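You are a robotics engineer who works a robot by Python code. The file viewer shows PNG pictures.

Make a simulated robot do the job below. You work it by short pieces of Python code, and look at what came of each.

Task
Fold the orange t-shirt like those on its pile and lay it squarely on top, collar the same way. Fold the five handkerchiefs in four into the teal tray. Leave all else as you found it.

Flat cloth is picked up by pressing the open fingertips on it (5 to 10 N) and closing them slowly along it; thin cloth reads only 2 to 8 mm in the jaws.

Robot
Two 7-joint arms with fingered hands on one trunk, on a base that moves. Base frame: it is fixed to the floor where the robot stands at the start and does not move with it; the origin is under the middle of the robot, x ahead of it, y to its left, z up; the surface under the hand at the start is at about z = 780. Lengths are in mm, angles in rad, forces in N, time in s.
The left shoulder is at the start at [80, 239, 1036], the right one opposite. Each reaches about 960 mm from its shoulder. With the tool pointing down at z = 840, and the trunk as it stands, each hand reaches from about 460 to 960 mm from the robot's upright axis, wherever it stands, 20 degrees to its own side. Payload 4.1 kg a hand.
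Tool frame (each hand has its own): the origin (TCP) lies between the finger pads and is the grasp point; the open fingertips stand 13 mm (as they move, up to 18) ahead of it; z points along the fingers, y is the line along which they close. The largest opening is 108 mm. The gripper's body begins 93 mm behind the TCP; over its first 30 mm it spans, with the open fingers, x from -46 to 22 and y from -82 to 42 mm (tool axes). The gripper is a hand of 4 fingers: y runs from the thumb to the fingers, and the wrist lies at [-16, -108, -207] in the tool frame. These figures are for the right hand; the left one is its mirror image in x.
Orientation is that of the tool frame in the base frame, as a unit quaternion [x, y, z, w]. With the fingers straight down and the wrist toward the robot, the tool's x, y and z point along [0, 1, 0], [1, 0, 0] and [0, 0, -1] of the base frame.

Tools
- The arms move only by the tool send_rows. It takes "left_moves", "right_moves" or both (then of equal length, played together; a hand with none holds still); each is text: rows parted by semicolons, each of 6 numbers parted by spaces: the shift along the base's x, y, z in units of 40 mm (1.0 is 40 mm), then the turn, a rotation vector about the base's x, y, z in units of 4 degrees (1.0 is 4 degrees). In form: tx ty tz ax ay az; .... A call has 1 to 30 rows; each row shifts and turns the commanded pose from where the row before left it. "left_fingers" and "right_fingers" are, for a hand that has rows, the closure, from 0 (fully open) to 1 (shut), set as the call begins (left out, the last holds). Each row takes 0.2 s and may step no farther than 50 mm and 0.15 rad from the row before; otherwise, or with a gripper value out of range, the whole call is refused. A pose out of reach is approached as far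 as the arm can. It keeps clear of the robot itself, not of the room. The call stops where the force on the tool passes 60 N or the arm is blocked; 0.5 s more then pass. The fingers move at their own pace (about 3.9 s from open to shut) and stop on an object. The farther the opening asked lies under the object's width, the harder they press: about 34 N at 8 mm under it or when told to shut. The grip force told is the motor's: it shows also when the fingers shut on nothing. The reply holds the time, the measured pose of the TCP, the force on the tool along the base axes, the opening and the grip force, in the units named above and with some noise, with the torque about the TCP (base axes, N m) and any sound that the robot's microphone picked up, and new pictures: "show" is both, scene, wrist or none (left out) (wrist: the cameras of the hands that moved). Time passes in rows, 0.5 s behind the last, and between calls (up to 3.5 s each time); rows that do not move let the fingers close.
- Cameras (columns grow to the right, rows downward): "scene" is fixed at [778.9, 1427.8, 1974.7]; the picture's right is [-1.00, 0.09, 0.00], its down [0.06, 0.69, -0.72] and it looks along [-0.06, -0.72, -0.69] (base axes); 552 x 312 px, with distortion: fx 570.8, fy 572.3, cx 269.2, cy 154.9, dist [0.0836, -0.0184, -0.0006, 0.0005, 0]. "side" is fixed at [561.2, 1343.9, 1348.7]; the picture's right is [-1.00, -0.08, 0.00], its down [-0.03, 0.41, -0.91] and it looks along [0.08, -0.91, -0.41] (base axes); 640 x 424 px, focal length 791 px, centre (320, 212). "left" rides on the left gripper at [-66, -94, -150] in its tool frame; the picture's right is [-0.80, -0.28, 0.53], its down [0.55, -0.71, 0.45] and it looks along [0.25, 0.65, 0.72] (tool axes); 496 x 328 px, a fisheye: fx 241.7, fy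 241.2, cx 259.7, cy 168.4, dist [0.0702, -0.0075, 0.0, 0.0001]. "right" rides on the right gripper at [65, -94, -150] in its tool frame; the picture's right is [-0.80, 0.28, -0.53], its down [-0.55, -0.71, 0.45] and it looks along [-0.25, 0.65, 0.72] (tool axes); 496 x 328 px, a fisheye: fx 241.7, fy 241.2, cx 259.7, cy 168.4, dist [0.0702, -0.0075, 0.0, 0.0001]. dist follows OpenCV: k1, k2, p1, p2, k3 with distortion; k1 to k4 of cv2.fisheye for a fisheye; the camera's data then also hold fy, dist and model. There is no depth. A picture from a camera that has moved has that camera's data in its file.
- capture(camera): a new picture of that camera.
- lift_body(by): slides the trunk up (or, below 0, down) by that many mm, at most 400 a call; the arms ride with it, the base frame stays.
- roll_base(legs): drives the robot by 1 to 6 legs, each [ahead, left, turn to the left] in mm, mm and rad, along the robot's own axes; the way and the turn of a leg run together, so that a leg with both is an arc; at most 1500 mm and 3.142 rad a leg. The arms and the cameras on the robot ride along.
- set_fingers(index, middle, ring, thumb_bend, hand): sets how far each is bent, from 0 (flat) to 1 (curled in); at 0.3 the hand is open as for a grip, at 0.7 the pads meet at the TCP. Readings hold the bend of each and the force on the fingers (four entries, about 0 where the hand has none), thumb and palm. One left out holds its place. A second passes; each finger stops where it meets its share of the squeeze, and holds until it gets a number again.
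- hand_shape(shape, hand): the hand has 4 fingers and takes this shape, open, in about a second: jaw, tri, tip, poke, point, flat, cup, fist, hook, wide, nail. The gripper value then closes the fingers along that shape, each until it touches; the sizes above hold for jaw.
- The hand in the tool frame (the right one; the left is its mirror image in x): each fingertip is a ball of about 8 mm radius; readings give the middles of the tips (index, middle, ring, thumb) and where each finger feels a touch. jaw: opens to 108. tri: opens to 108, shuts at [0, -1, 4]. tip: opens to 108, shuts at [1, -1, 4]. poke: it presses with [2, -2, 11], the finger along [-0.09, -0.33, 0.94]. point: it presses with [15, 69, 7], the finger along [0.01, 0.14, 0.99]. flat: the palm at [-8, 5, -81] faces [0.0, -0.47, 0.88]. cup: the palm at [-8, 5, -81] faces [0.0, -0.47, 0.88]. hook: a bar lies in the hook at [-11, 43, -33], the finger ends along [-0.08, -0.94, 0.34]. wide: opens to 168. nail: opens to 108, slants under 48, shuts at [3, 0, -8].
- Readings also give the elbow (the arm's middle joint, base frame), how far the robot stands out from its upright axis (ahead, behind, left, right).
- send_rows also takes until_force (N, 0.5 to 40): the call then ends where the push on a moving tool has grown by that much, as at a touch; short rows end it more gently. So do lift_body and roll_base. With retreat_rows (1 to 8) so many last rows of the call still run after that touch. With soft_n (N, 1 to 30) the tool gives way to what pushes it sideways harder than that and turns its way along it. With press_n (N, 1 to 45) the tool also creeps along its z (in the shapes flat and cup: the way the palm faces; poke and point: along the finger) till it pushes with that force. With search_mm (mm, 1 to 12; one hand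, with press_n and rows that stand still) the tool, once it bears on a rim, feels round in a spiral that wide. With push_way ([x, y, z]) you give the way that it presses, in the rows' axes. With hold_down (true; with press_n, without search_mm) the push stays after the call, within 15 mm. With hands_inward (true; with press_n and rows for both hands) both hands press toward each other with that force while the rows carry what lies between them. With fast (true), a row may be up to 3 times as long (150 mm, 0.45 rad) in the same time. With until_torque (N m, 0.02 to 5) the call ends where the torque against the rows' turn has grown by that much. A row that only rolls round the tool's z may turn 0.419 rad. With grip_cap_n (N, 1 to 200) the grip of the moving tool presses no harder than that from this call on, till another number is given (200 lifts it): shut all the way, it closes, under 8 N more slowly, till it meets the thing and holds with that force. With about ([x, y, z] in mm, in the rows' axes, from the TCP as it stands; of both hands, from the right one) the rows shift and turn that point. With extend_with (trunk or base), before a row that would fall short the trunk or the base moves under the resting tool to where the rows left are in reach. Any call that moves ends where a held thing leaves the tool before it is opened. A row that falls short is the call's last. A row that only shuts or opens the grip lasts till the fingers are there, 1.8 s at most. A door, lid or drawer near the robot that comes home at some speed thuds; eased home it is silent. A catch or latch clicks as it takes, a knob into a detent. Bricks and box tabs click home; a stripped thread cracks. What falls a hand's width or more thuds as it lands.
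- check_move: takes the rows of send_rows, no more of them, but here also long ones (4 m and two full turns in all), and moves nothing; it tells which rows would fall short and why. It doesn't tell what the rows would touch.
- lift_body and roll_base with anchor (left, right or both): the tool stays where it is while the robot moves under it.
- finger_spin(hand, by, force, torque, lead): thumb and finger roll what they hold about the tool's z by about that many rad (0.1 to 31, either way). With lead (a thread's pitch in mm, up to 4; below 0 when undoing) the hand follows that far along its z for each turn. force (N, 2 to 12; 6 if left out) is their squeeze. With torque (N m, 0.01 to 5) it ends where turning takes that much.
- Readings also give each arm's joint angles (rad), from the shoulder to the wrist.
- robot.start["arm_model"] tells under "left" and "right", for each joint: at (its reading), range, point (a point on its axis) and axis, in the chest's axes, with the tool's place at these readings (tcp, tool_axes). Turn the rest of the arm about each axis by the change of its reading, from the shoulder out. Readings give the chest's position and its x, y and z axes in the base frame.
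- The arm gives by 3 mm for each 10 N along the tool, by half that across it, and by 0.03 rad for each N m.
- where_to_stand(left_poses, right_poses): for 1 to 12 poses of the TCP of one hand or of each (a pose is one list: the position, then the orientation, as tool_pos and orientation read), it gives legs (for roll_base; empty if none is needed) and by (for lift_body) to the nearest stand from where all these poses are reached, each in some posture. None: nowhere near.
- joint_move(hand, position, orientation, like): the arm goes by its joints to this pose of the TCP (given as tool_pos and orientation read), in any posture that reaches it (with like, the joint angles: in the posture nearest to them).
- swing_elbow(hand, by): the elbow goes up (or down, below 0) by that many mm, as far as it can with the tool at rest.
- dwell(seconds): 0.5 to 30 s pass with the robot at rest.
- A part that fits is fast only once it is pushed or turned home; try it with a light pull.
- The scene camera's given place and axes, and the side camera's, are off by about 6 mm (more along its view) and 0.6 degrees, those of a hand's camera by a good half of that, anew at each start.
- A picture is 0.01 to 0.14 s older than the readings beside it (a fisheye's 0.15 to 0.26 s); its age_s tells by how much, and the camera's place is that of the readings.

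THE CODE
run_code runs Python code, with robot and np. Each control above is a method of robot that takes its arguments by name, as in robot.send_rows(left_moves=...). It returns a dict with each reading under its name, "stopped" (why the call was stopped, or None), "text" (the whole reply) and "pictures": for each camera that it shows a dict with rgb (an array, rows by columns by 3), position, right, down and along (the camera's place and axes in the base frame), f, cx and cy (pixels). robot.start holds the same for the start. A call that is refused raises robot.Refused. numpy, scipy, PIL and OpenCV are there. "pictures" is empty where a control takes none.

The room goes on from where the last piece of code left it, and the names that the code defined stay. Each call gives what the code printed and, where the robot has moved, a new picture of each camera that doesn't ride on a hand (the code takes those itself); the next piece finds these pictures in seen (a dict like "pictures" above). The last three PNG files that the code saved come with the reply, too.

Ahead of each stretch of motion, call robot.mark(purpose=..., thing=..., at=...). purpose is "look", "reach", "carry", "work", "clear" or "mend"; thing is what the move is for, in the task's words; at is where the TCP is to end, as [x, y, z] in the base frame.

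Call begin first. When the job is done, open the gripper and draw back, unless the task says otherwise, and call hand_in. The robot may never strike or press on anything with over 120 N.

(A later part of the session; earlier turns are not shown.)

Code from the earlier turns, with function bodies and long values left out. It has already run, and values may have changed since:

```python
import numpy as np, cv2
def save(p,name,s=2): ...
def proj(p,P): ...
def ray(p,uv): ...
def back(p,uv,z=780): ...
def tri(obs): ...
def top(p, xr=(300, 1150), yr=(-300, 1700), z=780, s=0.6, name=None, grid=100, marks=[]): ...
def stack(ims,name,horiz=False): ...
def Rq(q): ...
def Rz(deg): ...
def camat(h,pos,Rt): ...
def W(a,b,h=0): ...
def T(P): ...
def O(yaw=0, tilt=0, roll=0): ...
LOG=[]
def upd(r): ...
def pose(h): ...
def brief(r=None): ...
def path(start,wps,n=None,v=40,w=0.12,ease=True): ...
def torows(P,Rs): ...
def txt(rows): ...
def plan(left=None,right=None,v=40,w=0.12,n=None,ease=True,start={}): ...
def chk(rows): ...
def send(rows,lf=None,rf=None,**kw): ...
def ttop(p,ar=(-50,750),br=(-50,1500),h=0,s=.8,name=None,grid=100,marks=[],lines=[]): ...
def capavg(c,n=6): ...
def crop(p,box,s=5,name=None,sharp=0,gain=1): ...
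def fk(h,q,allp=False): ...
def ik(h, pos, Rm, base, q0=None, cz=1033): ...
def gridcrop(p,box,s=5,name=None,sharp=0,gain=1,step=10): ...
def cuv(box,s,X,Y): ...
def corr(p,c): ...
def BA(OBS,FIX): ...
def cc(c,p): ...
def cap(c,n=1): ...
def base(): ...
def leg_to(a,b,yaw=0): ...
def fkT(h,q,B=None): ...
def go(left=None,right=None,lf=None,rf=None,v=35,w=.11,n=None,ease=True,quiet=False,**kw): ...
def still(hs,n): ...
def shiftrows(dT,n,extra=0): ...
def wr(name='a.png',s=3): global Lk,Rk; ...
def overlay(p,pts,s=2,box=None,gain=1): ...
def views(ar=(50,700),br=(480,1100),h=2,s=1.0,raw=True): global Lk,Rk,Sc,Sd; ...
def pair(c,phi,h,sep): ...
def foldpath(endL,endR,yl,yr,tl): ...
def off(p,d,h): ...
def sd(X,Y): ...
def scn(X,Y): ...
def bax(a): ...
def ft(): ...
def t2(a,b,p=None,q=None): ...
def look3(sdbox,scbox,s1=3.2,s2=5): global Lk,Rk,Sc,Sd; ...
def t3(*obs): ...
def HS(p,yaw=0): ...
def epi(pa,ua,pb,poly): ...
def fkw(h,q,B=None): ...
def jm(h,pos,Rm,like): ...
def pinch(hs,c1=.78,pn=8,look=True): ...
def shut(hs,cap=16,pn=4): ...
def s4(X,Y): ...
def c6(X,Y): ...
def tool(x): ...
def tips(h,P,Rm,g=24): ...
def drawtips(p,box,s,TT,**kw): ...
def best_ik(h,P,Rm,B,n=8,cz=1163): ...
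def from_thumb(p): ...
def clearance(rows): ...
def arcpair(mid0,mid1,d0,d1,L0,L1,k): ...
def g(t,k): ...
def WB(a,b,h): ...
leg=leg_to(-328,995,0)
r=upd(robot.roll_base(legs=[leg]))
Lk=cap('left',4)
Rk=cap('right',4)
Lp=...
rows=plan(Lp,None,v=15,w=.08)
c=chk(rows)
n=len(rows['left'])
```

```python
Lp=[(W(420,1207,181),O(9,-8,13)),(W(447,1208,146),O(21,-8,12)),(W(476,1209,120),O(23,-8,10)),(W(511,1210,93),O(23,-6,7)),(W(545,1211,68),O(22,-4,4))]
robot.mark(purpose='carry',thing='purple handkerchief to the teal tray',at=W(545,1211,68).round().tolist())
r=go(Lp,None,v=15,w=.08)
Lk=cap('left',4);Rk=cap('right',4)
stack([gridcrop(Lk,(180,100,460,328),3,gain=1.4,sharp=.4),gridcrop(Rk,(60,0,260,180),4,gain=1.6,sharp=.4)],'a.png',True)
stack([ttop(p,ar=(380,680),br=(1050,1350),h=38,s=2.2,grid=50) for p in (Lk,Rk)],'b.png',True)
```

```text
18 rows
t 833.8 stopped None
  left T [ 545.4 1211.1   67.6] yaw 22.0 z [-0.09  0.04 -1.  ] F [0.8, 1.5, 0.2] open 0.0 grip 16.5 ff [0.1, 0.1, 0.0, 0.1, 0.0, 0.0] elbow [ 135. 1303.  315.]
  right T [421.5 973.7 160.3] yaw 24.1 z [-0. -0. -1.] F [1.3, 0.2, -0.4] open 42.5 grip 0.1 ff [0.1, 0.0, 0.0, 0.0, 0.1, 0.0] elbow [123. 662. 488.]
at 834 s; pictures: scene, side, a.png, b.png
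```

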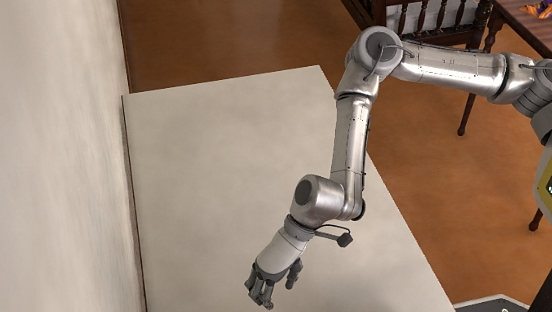

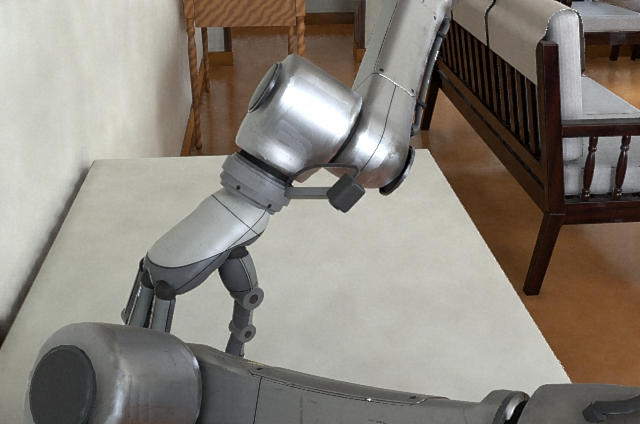

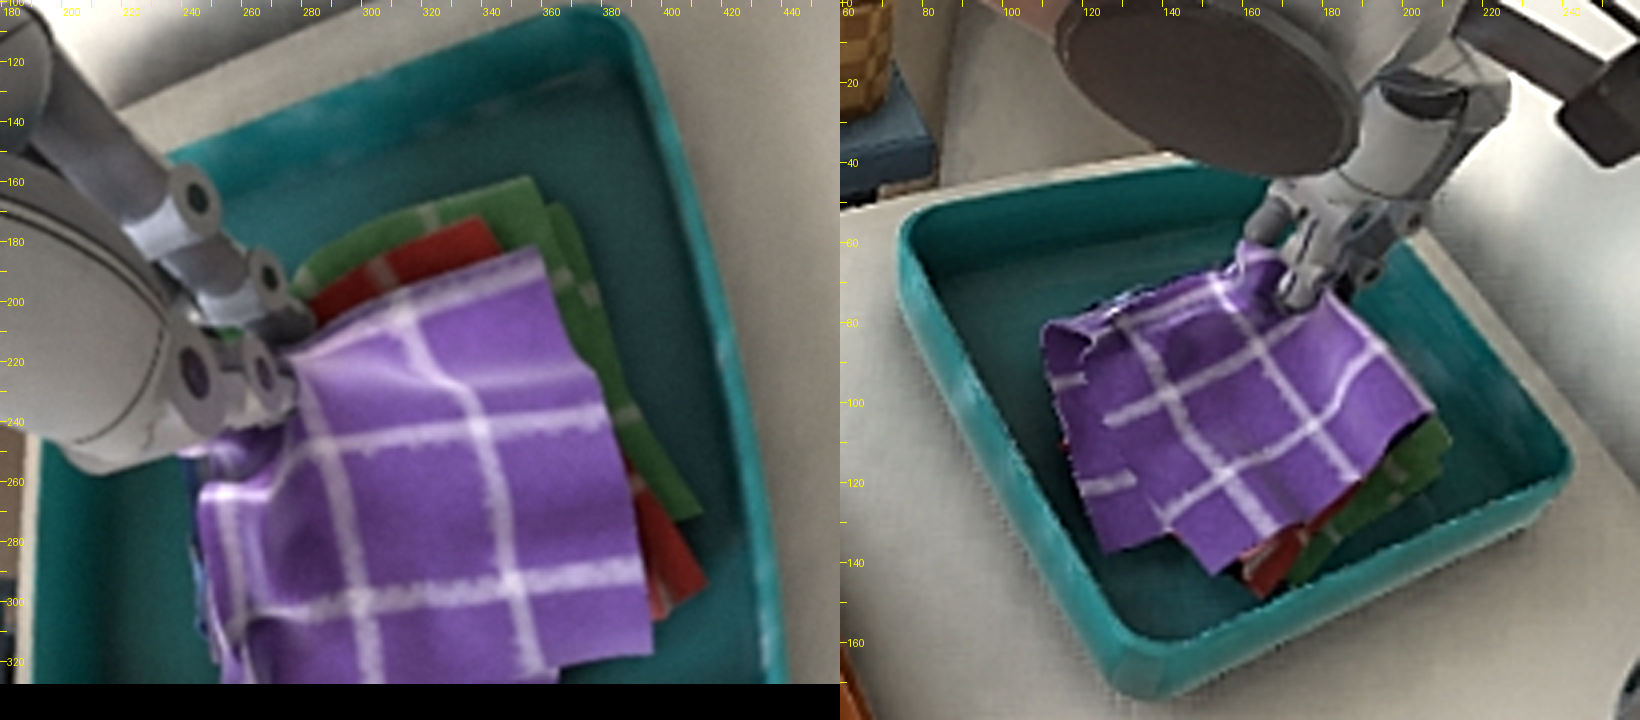

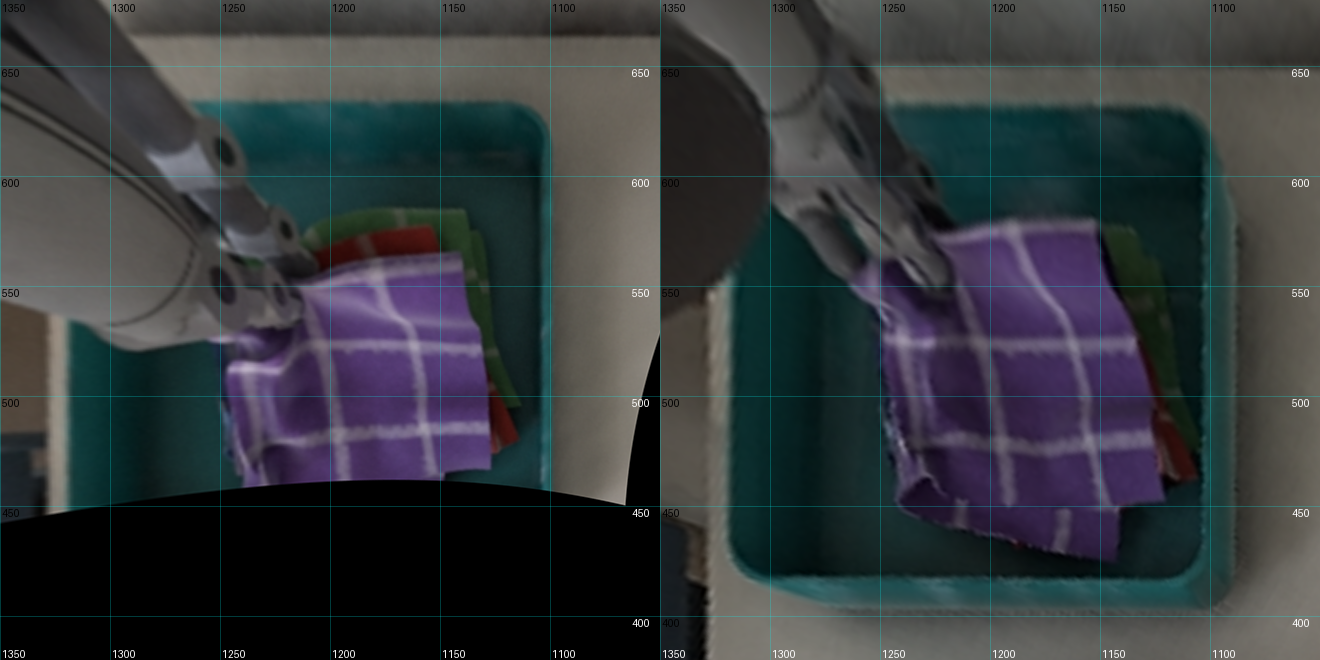

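```python
Lp=[(W(554,1213,68),O(22,-2,3)),(W(564,1216,70),O(21,1,2))]
r1=plan(Lp,None,n=7,ease=False)
st={'left':Lp[-1]}
r2=plan([(W(571,1218,95),O(19,3,0)),(W(545,1228,135),O(10,2,0))],None,n=6,start=st)
rows={'left':np.r_[r1['left'],r2['left']]}
c=chk(rows); print(c.split('\n')[0])
robot.mark(purpose='clear',thing='purple handkerchief in the teal tray',at=W(545,1228,135).round().tolist())
if c.startswith('every'):
    r=send(rows,lf=.72); brief(r)
    Lk=cap('left',4);Rk=cap('right',4)
    stack([gridcrop(Lk,(180,100,460,328),3,gain=1.4,sharp=.4),gridcrop(Rk,(60,0,260,180),4,gain=1.6,sharp=.4)],'a.png',True)
    stack([ttop(p,ar=(380,680),br=(1050,1350),h=38,s=2.2,grid=50) for p in (Lk,Rk)],'b.png',True)
```

```text
every row is in reach
t 837.0 stopped None
  left T [ 543.9 1228.1  135.8] yaw 10.2 z [ 0.03  0.01 -1.  ] F [0.0, 0.5, -1.3] open 31.8 grip 0.0 ff [0.1, 0.0, 0.0, 0.1, 0.0, 0.0] elbow [ 117. 1380.  343.]
  right T [421.6 973.8 160.2] yaw 23.9 z [-0. -0. -1.] F [1.9, 1.4, -0.7] open 42.5 grip 0.0 ff [0.1, 0.0, 0.0, 0.0, 0.0, 0.0] elbow [123. 662. 488.]
at 837 s; pictures: scene, side, a.png, b.png
```

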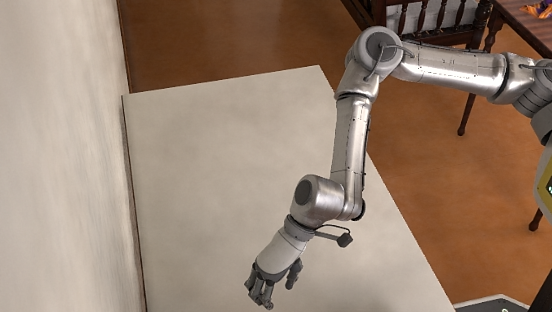

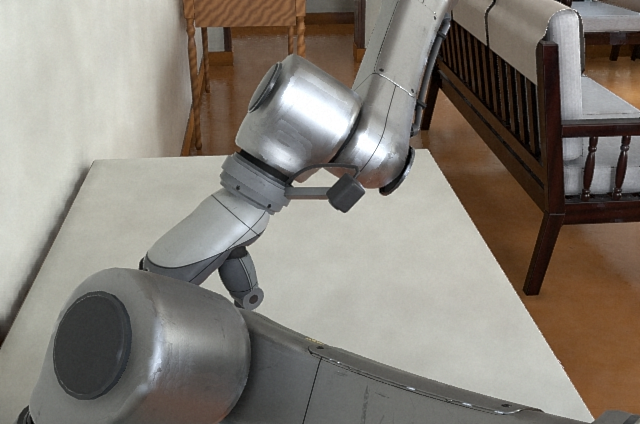

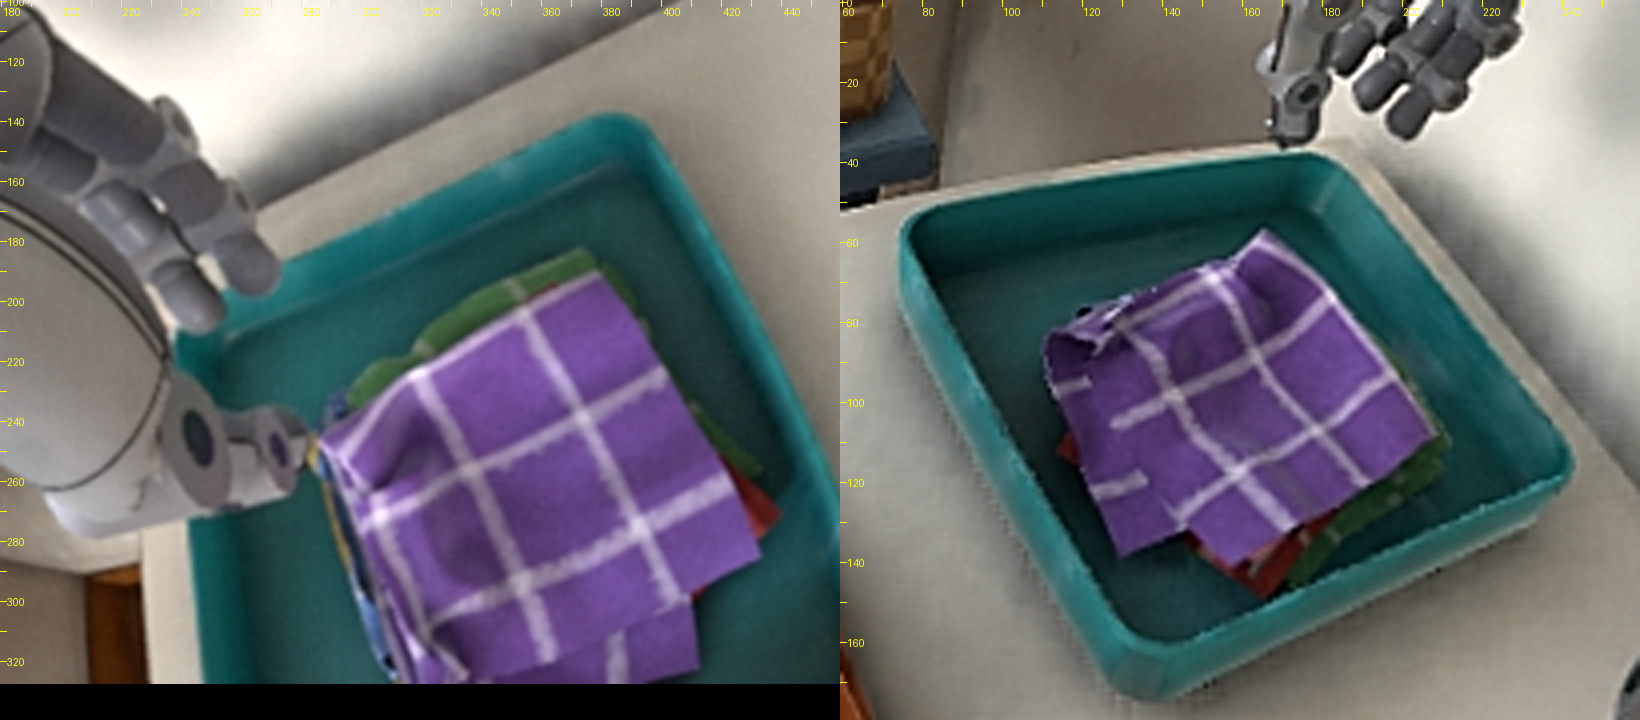

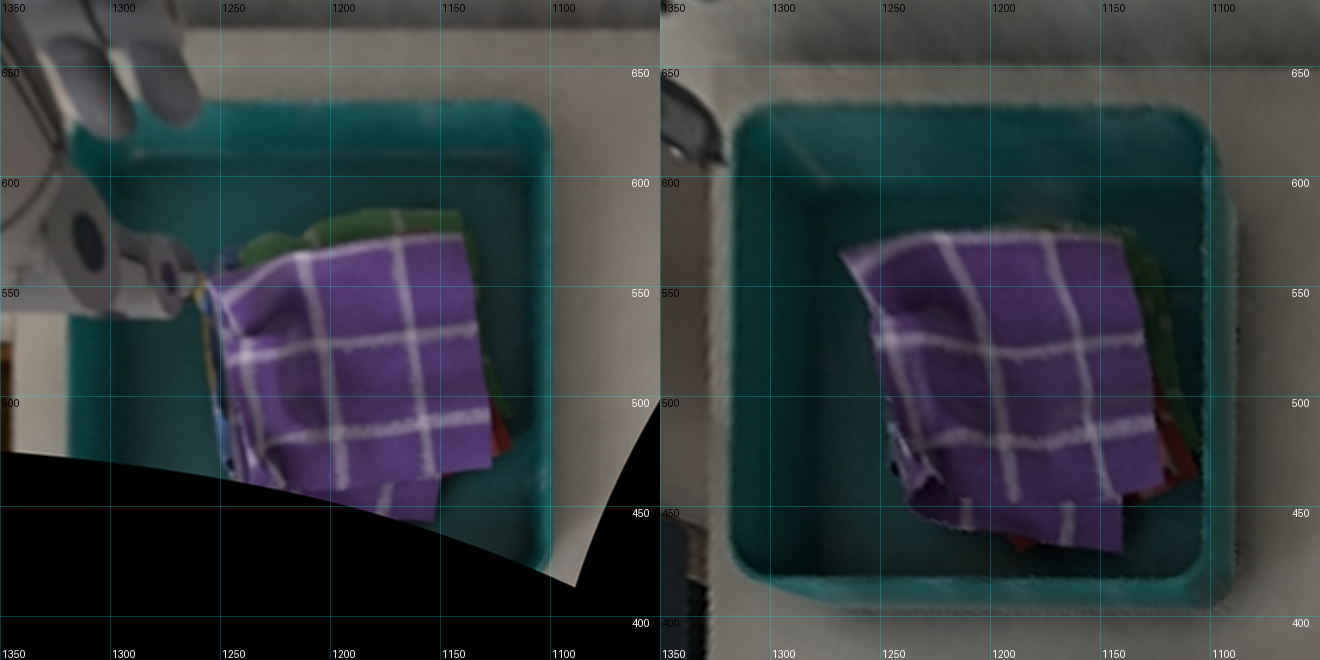

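```python
Lp=[(W(480,1250,190),O(2,0,0)),(W(350,1290,260),O(-8,-6,0))]
Rp=[(W(390,975,195),O(22,0,0)),(W(330,985,255),O(20,-6,0))]
rows=plan(Lp,Rp,v=22); c=chk(rows); print(len(rows['left']),c.split('\n')[0]); clearance(rows)
robot.mark(purpose='clear',thing='hands away from the tray and the pile',at=W(350,1290,260).round().tolist())
if c.startswith('every'):
    r=send(rows,lf=0,rf=0); brief(r)
    Lk=cap('left',5);Rk=cap('right',5)
    stack([crop(Lk,(0,0,496,328),1.7,gain=1.2),crop(Rk,(0,0,496,328),1.7,gain=1.4)],'a.png',True)
    stack([ttop(p,ar=(20,680),br=(980,1400),h=45,s=1.6,grid=50) for p in (Lk,Rk)],'b.png',True)
```

```text
13 every row is in reach
tcp max 306.0 cam-cam 211.0 cam-body 201.0 body-body 304.0
t 840.2 stopped None
  left T [ 350.2 1290.9  259.4] yaw -8.2 z [-0.1   0.01 -0.99] F [0.7, 1.8, -1.1] open 104.5 grip 0.0 ff [0.0, 0.1, 0.0, 0.1, 0.0, 0.1] elbow [-1.000e+00  1.537e+03  4.330e+02]
  right T [330.6 985.8 254.4] yaw 19.9 z [-0.09 -0.03 -1.  ] F [2.3, -0.1, -0.6] open 103.2 grip 0.1 ff [0.1, 0.1, 0.1, 0.0, 0.0, 0.0] elbow [ 90. 649. 569.]
at 840 s; pictures: scene, side, a.png, b.png
```

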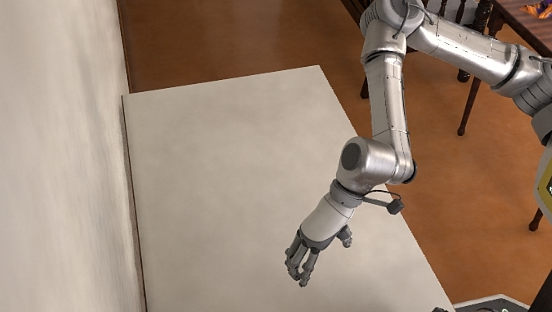

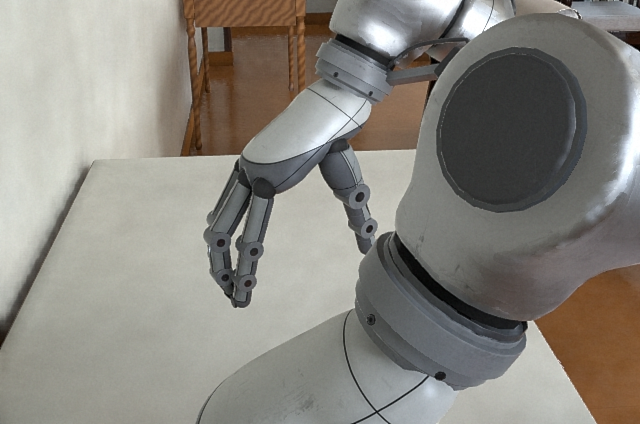

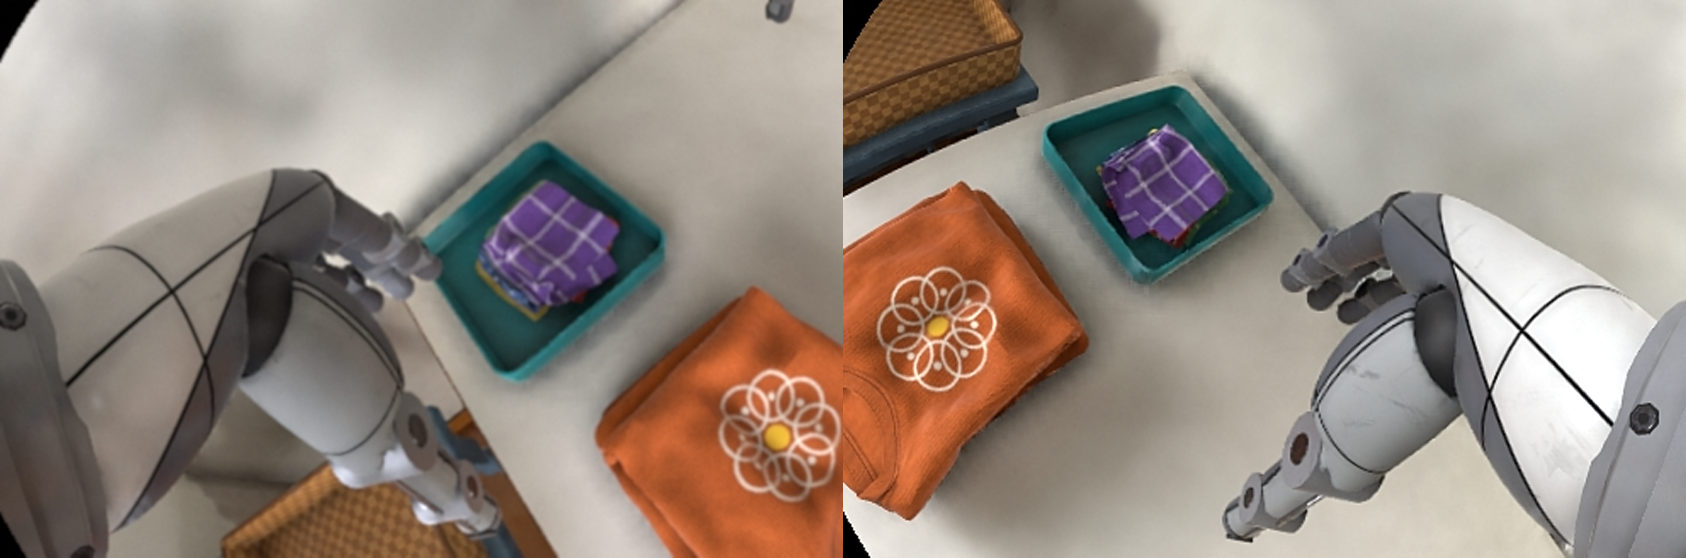

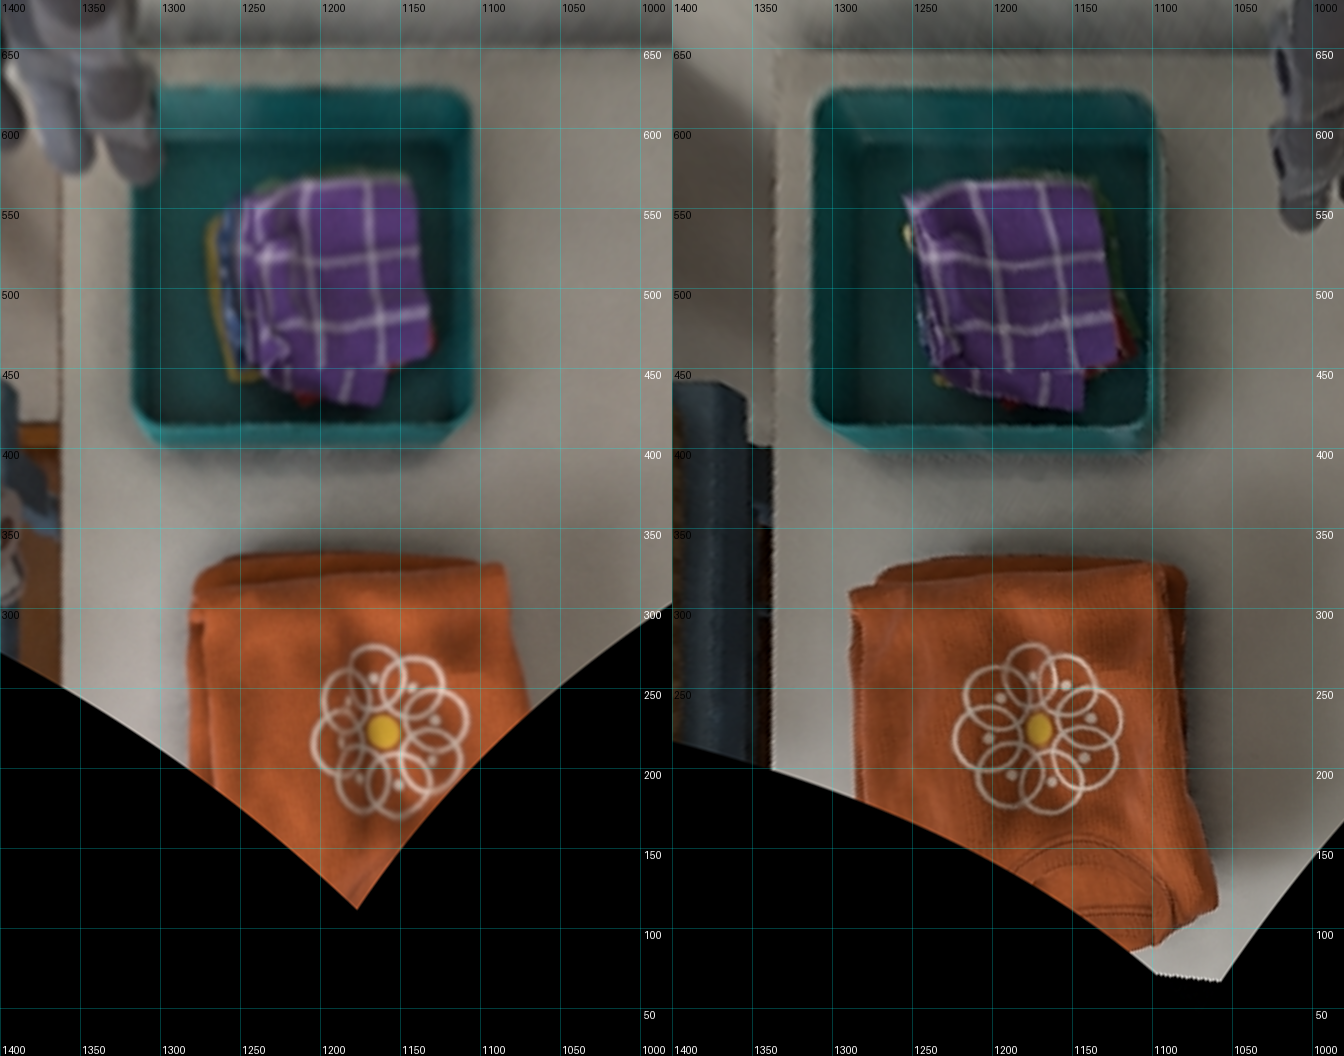

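Request:
hand_in()

```text
Handed in.
```

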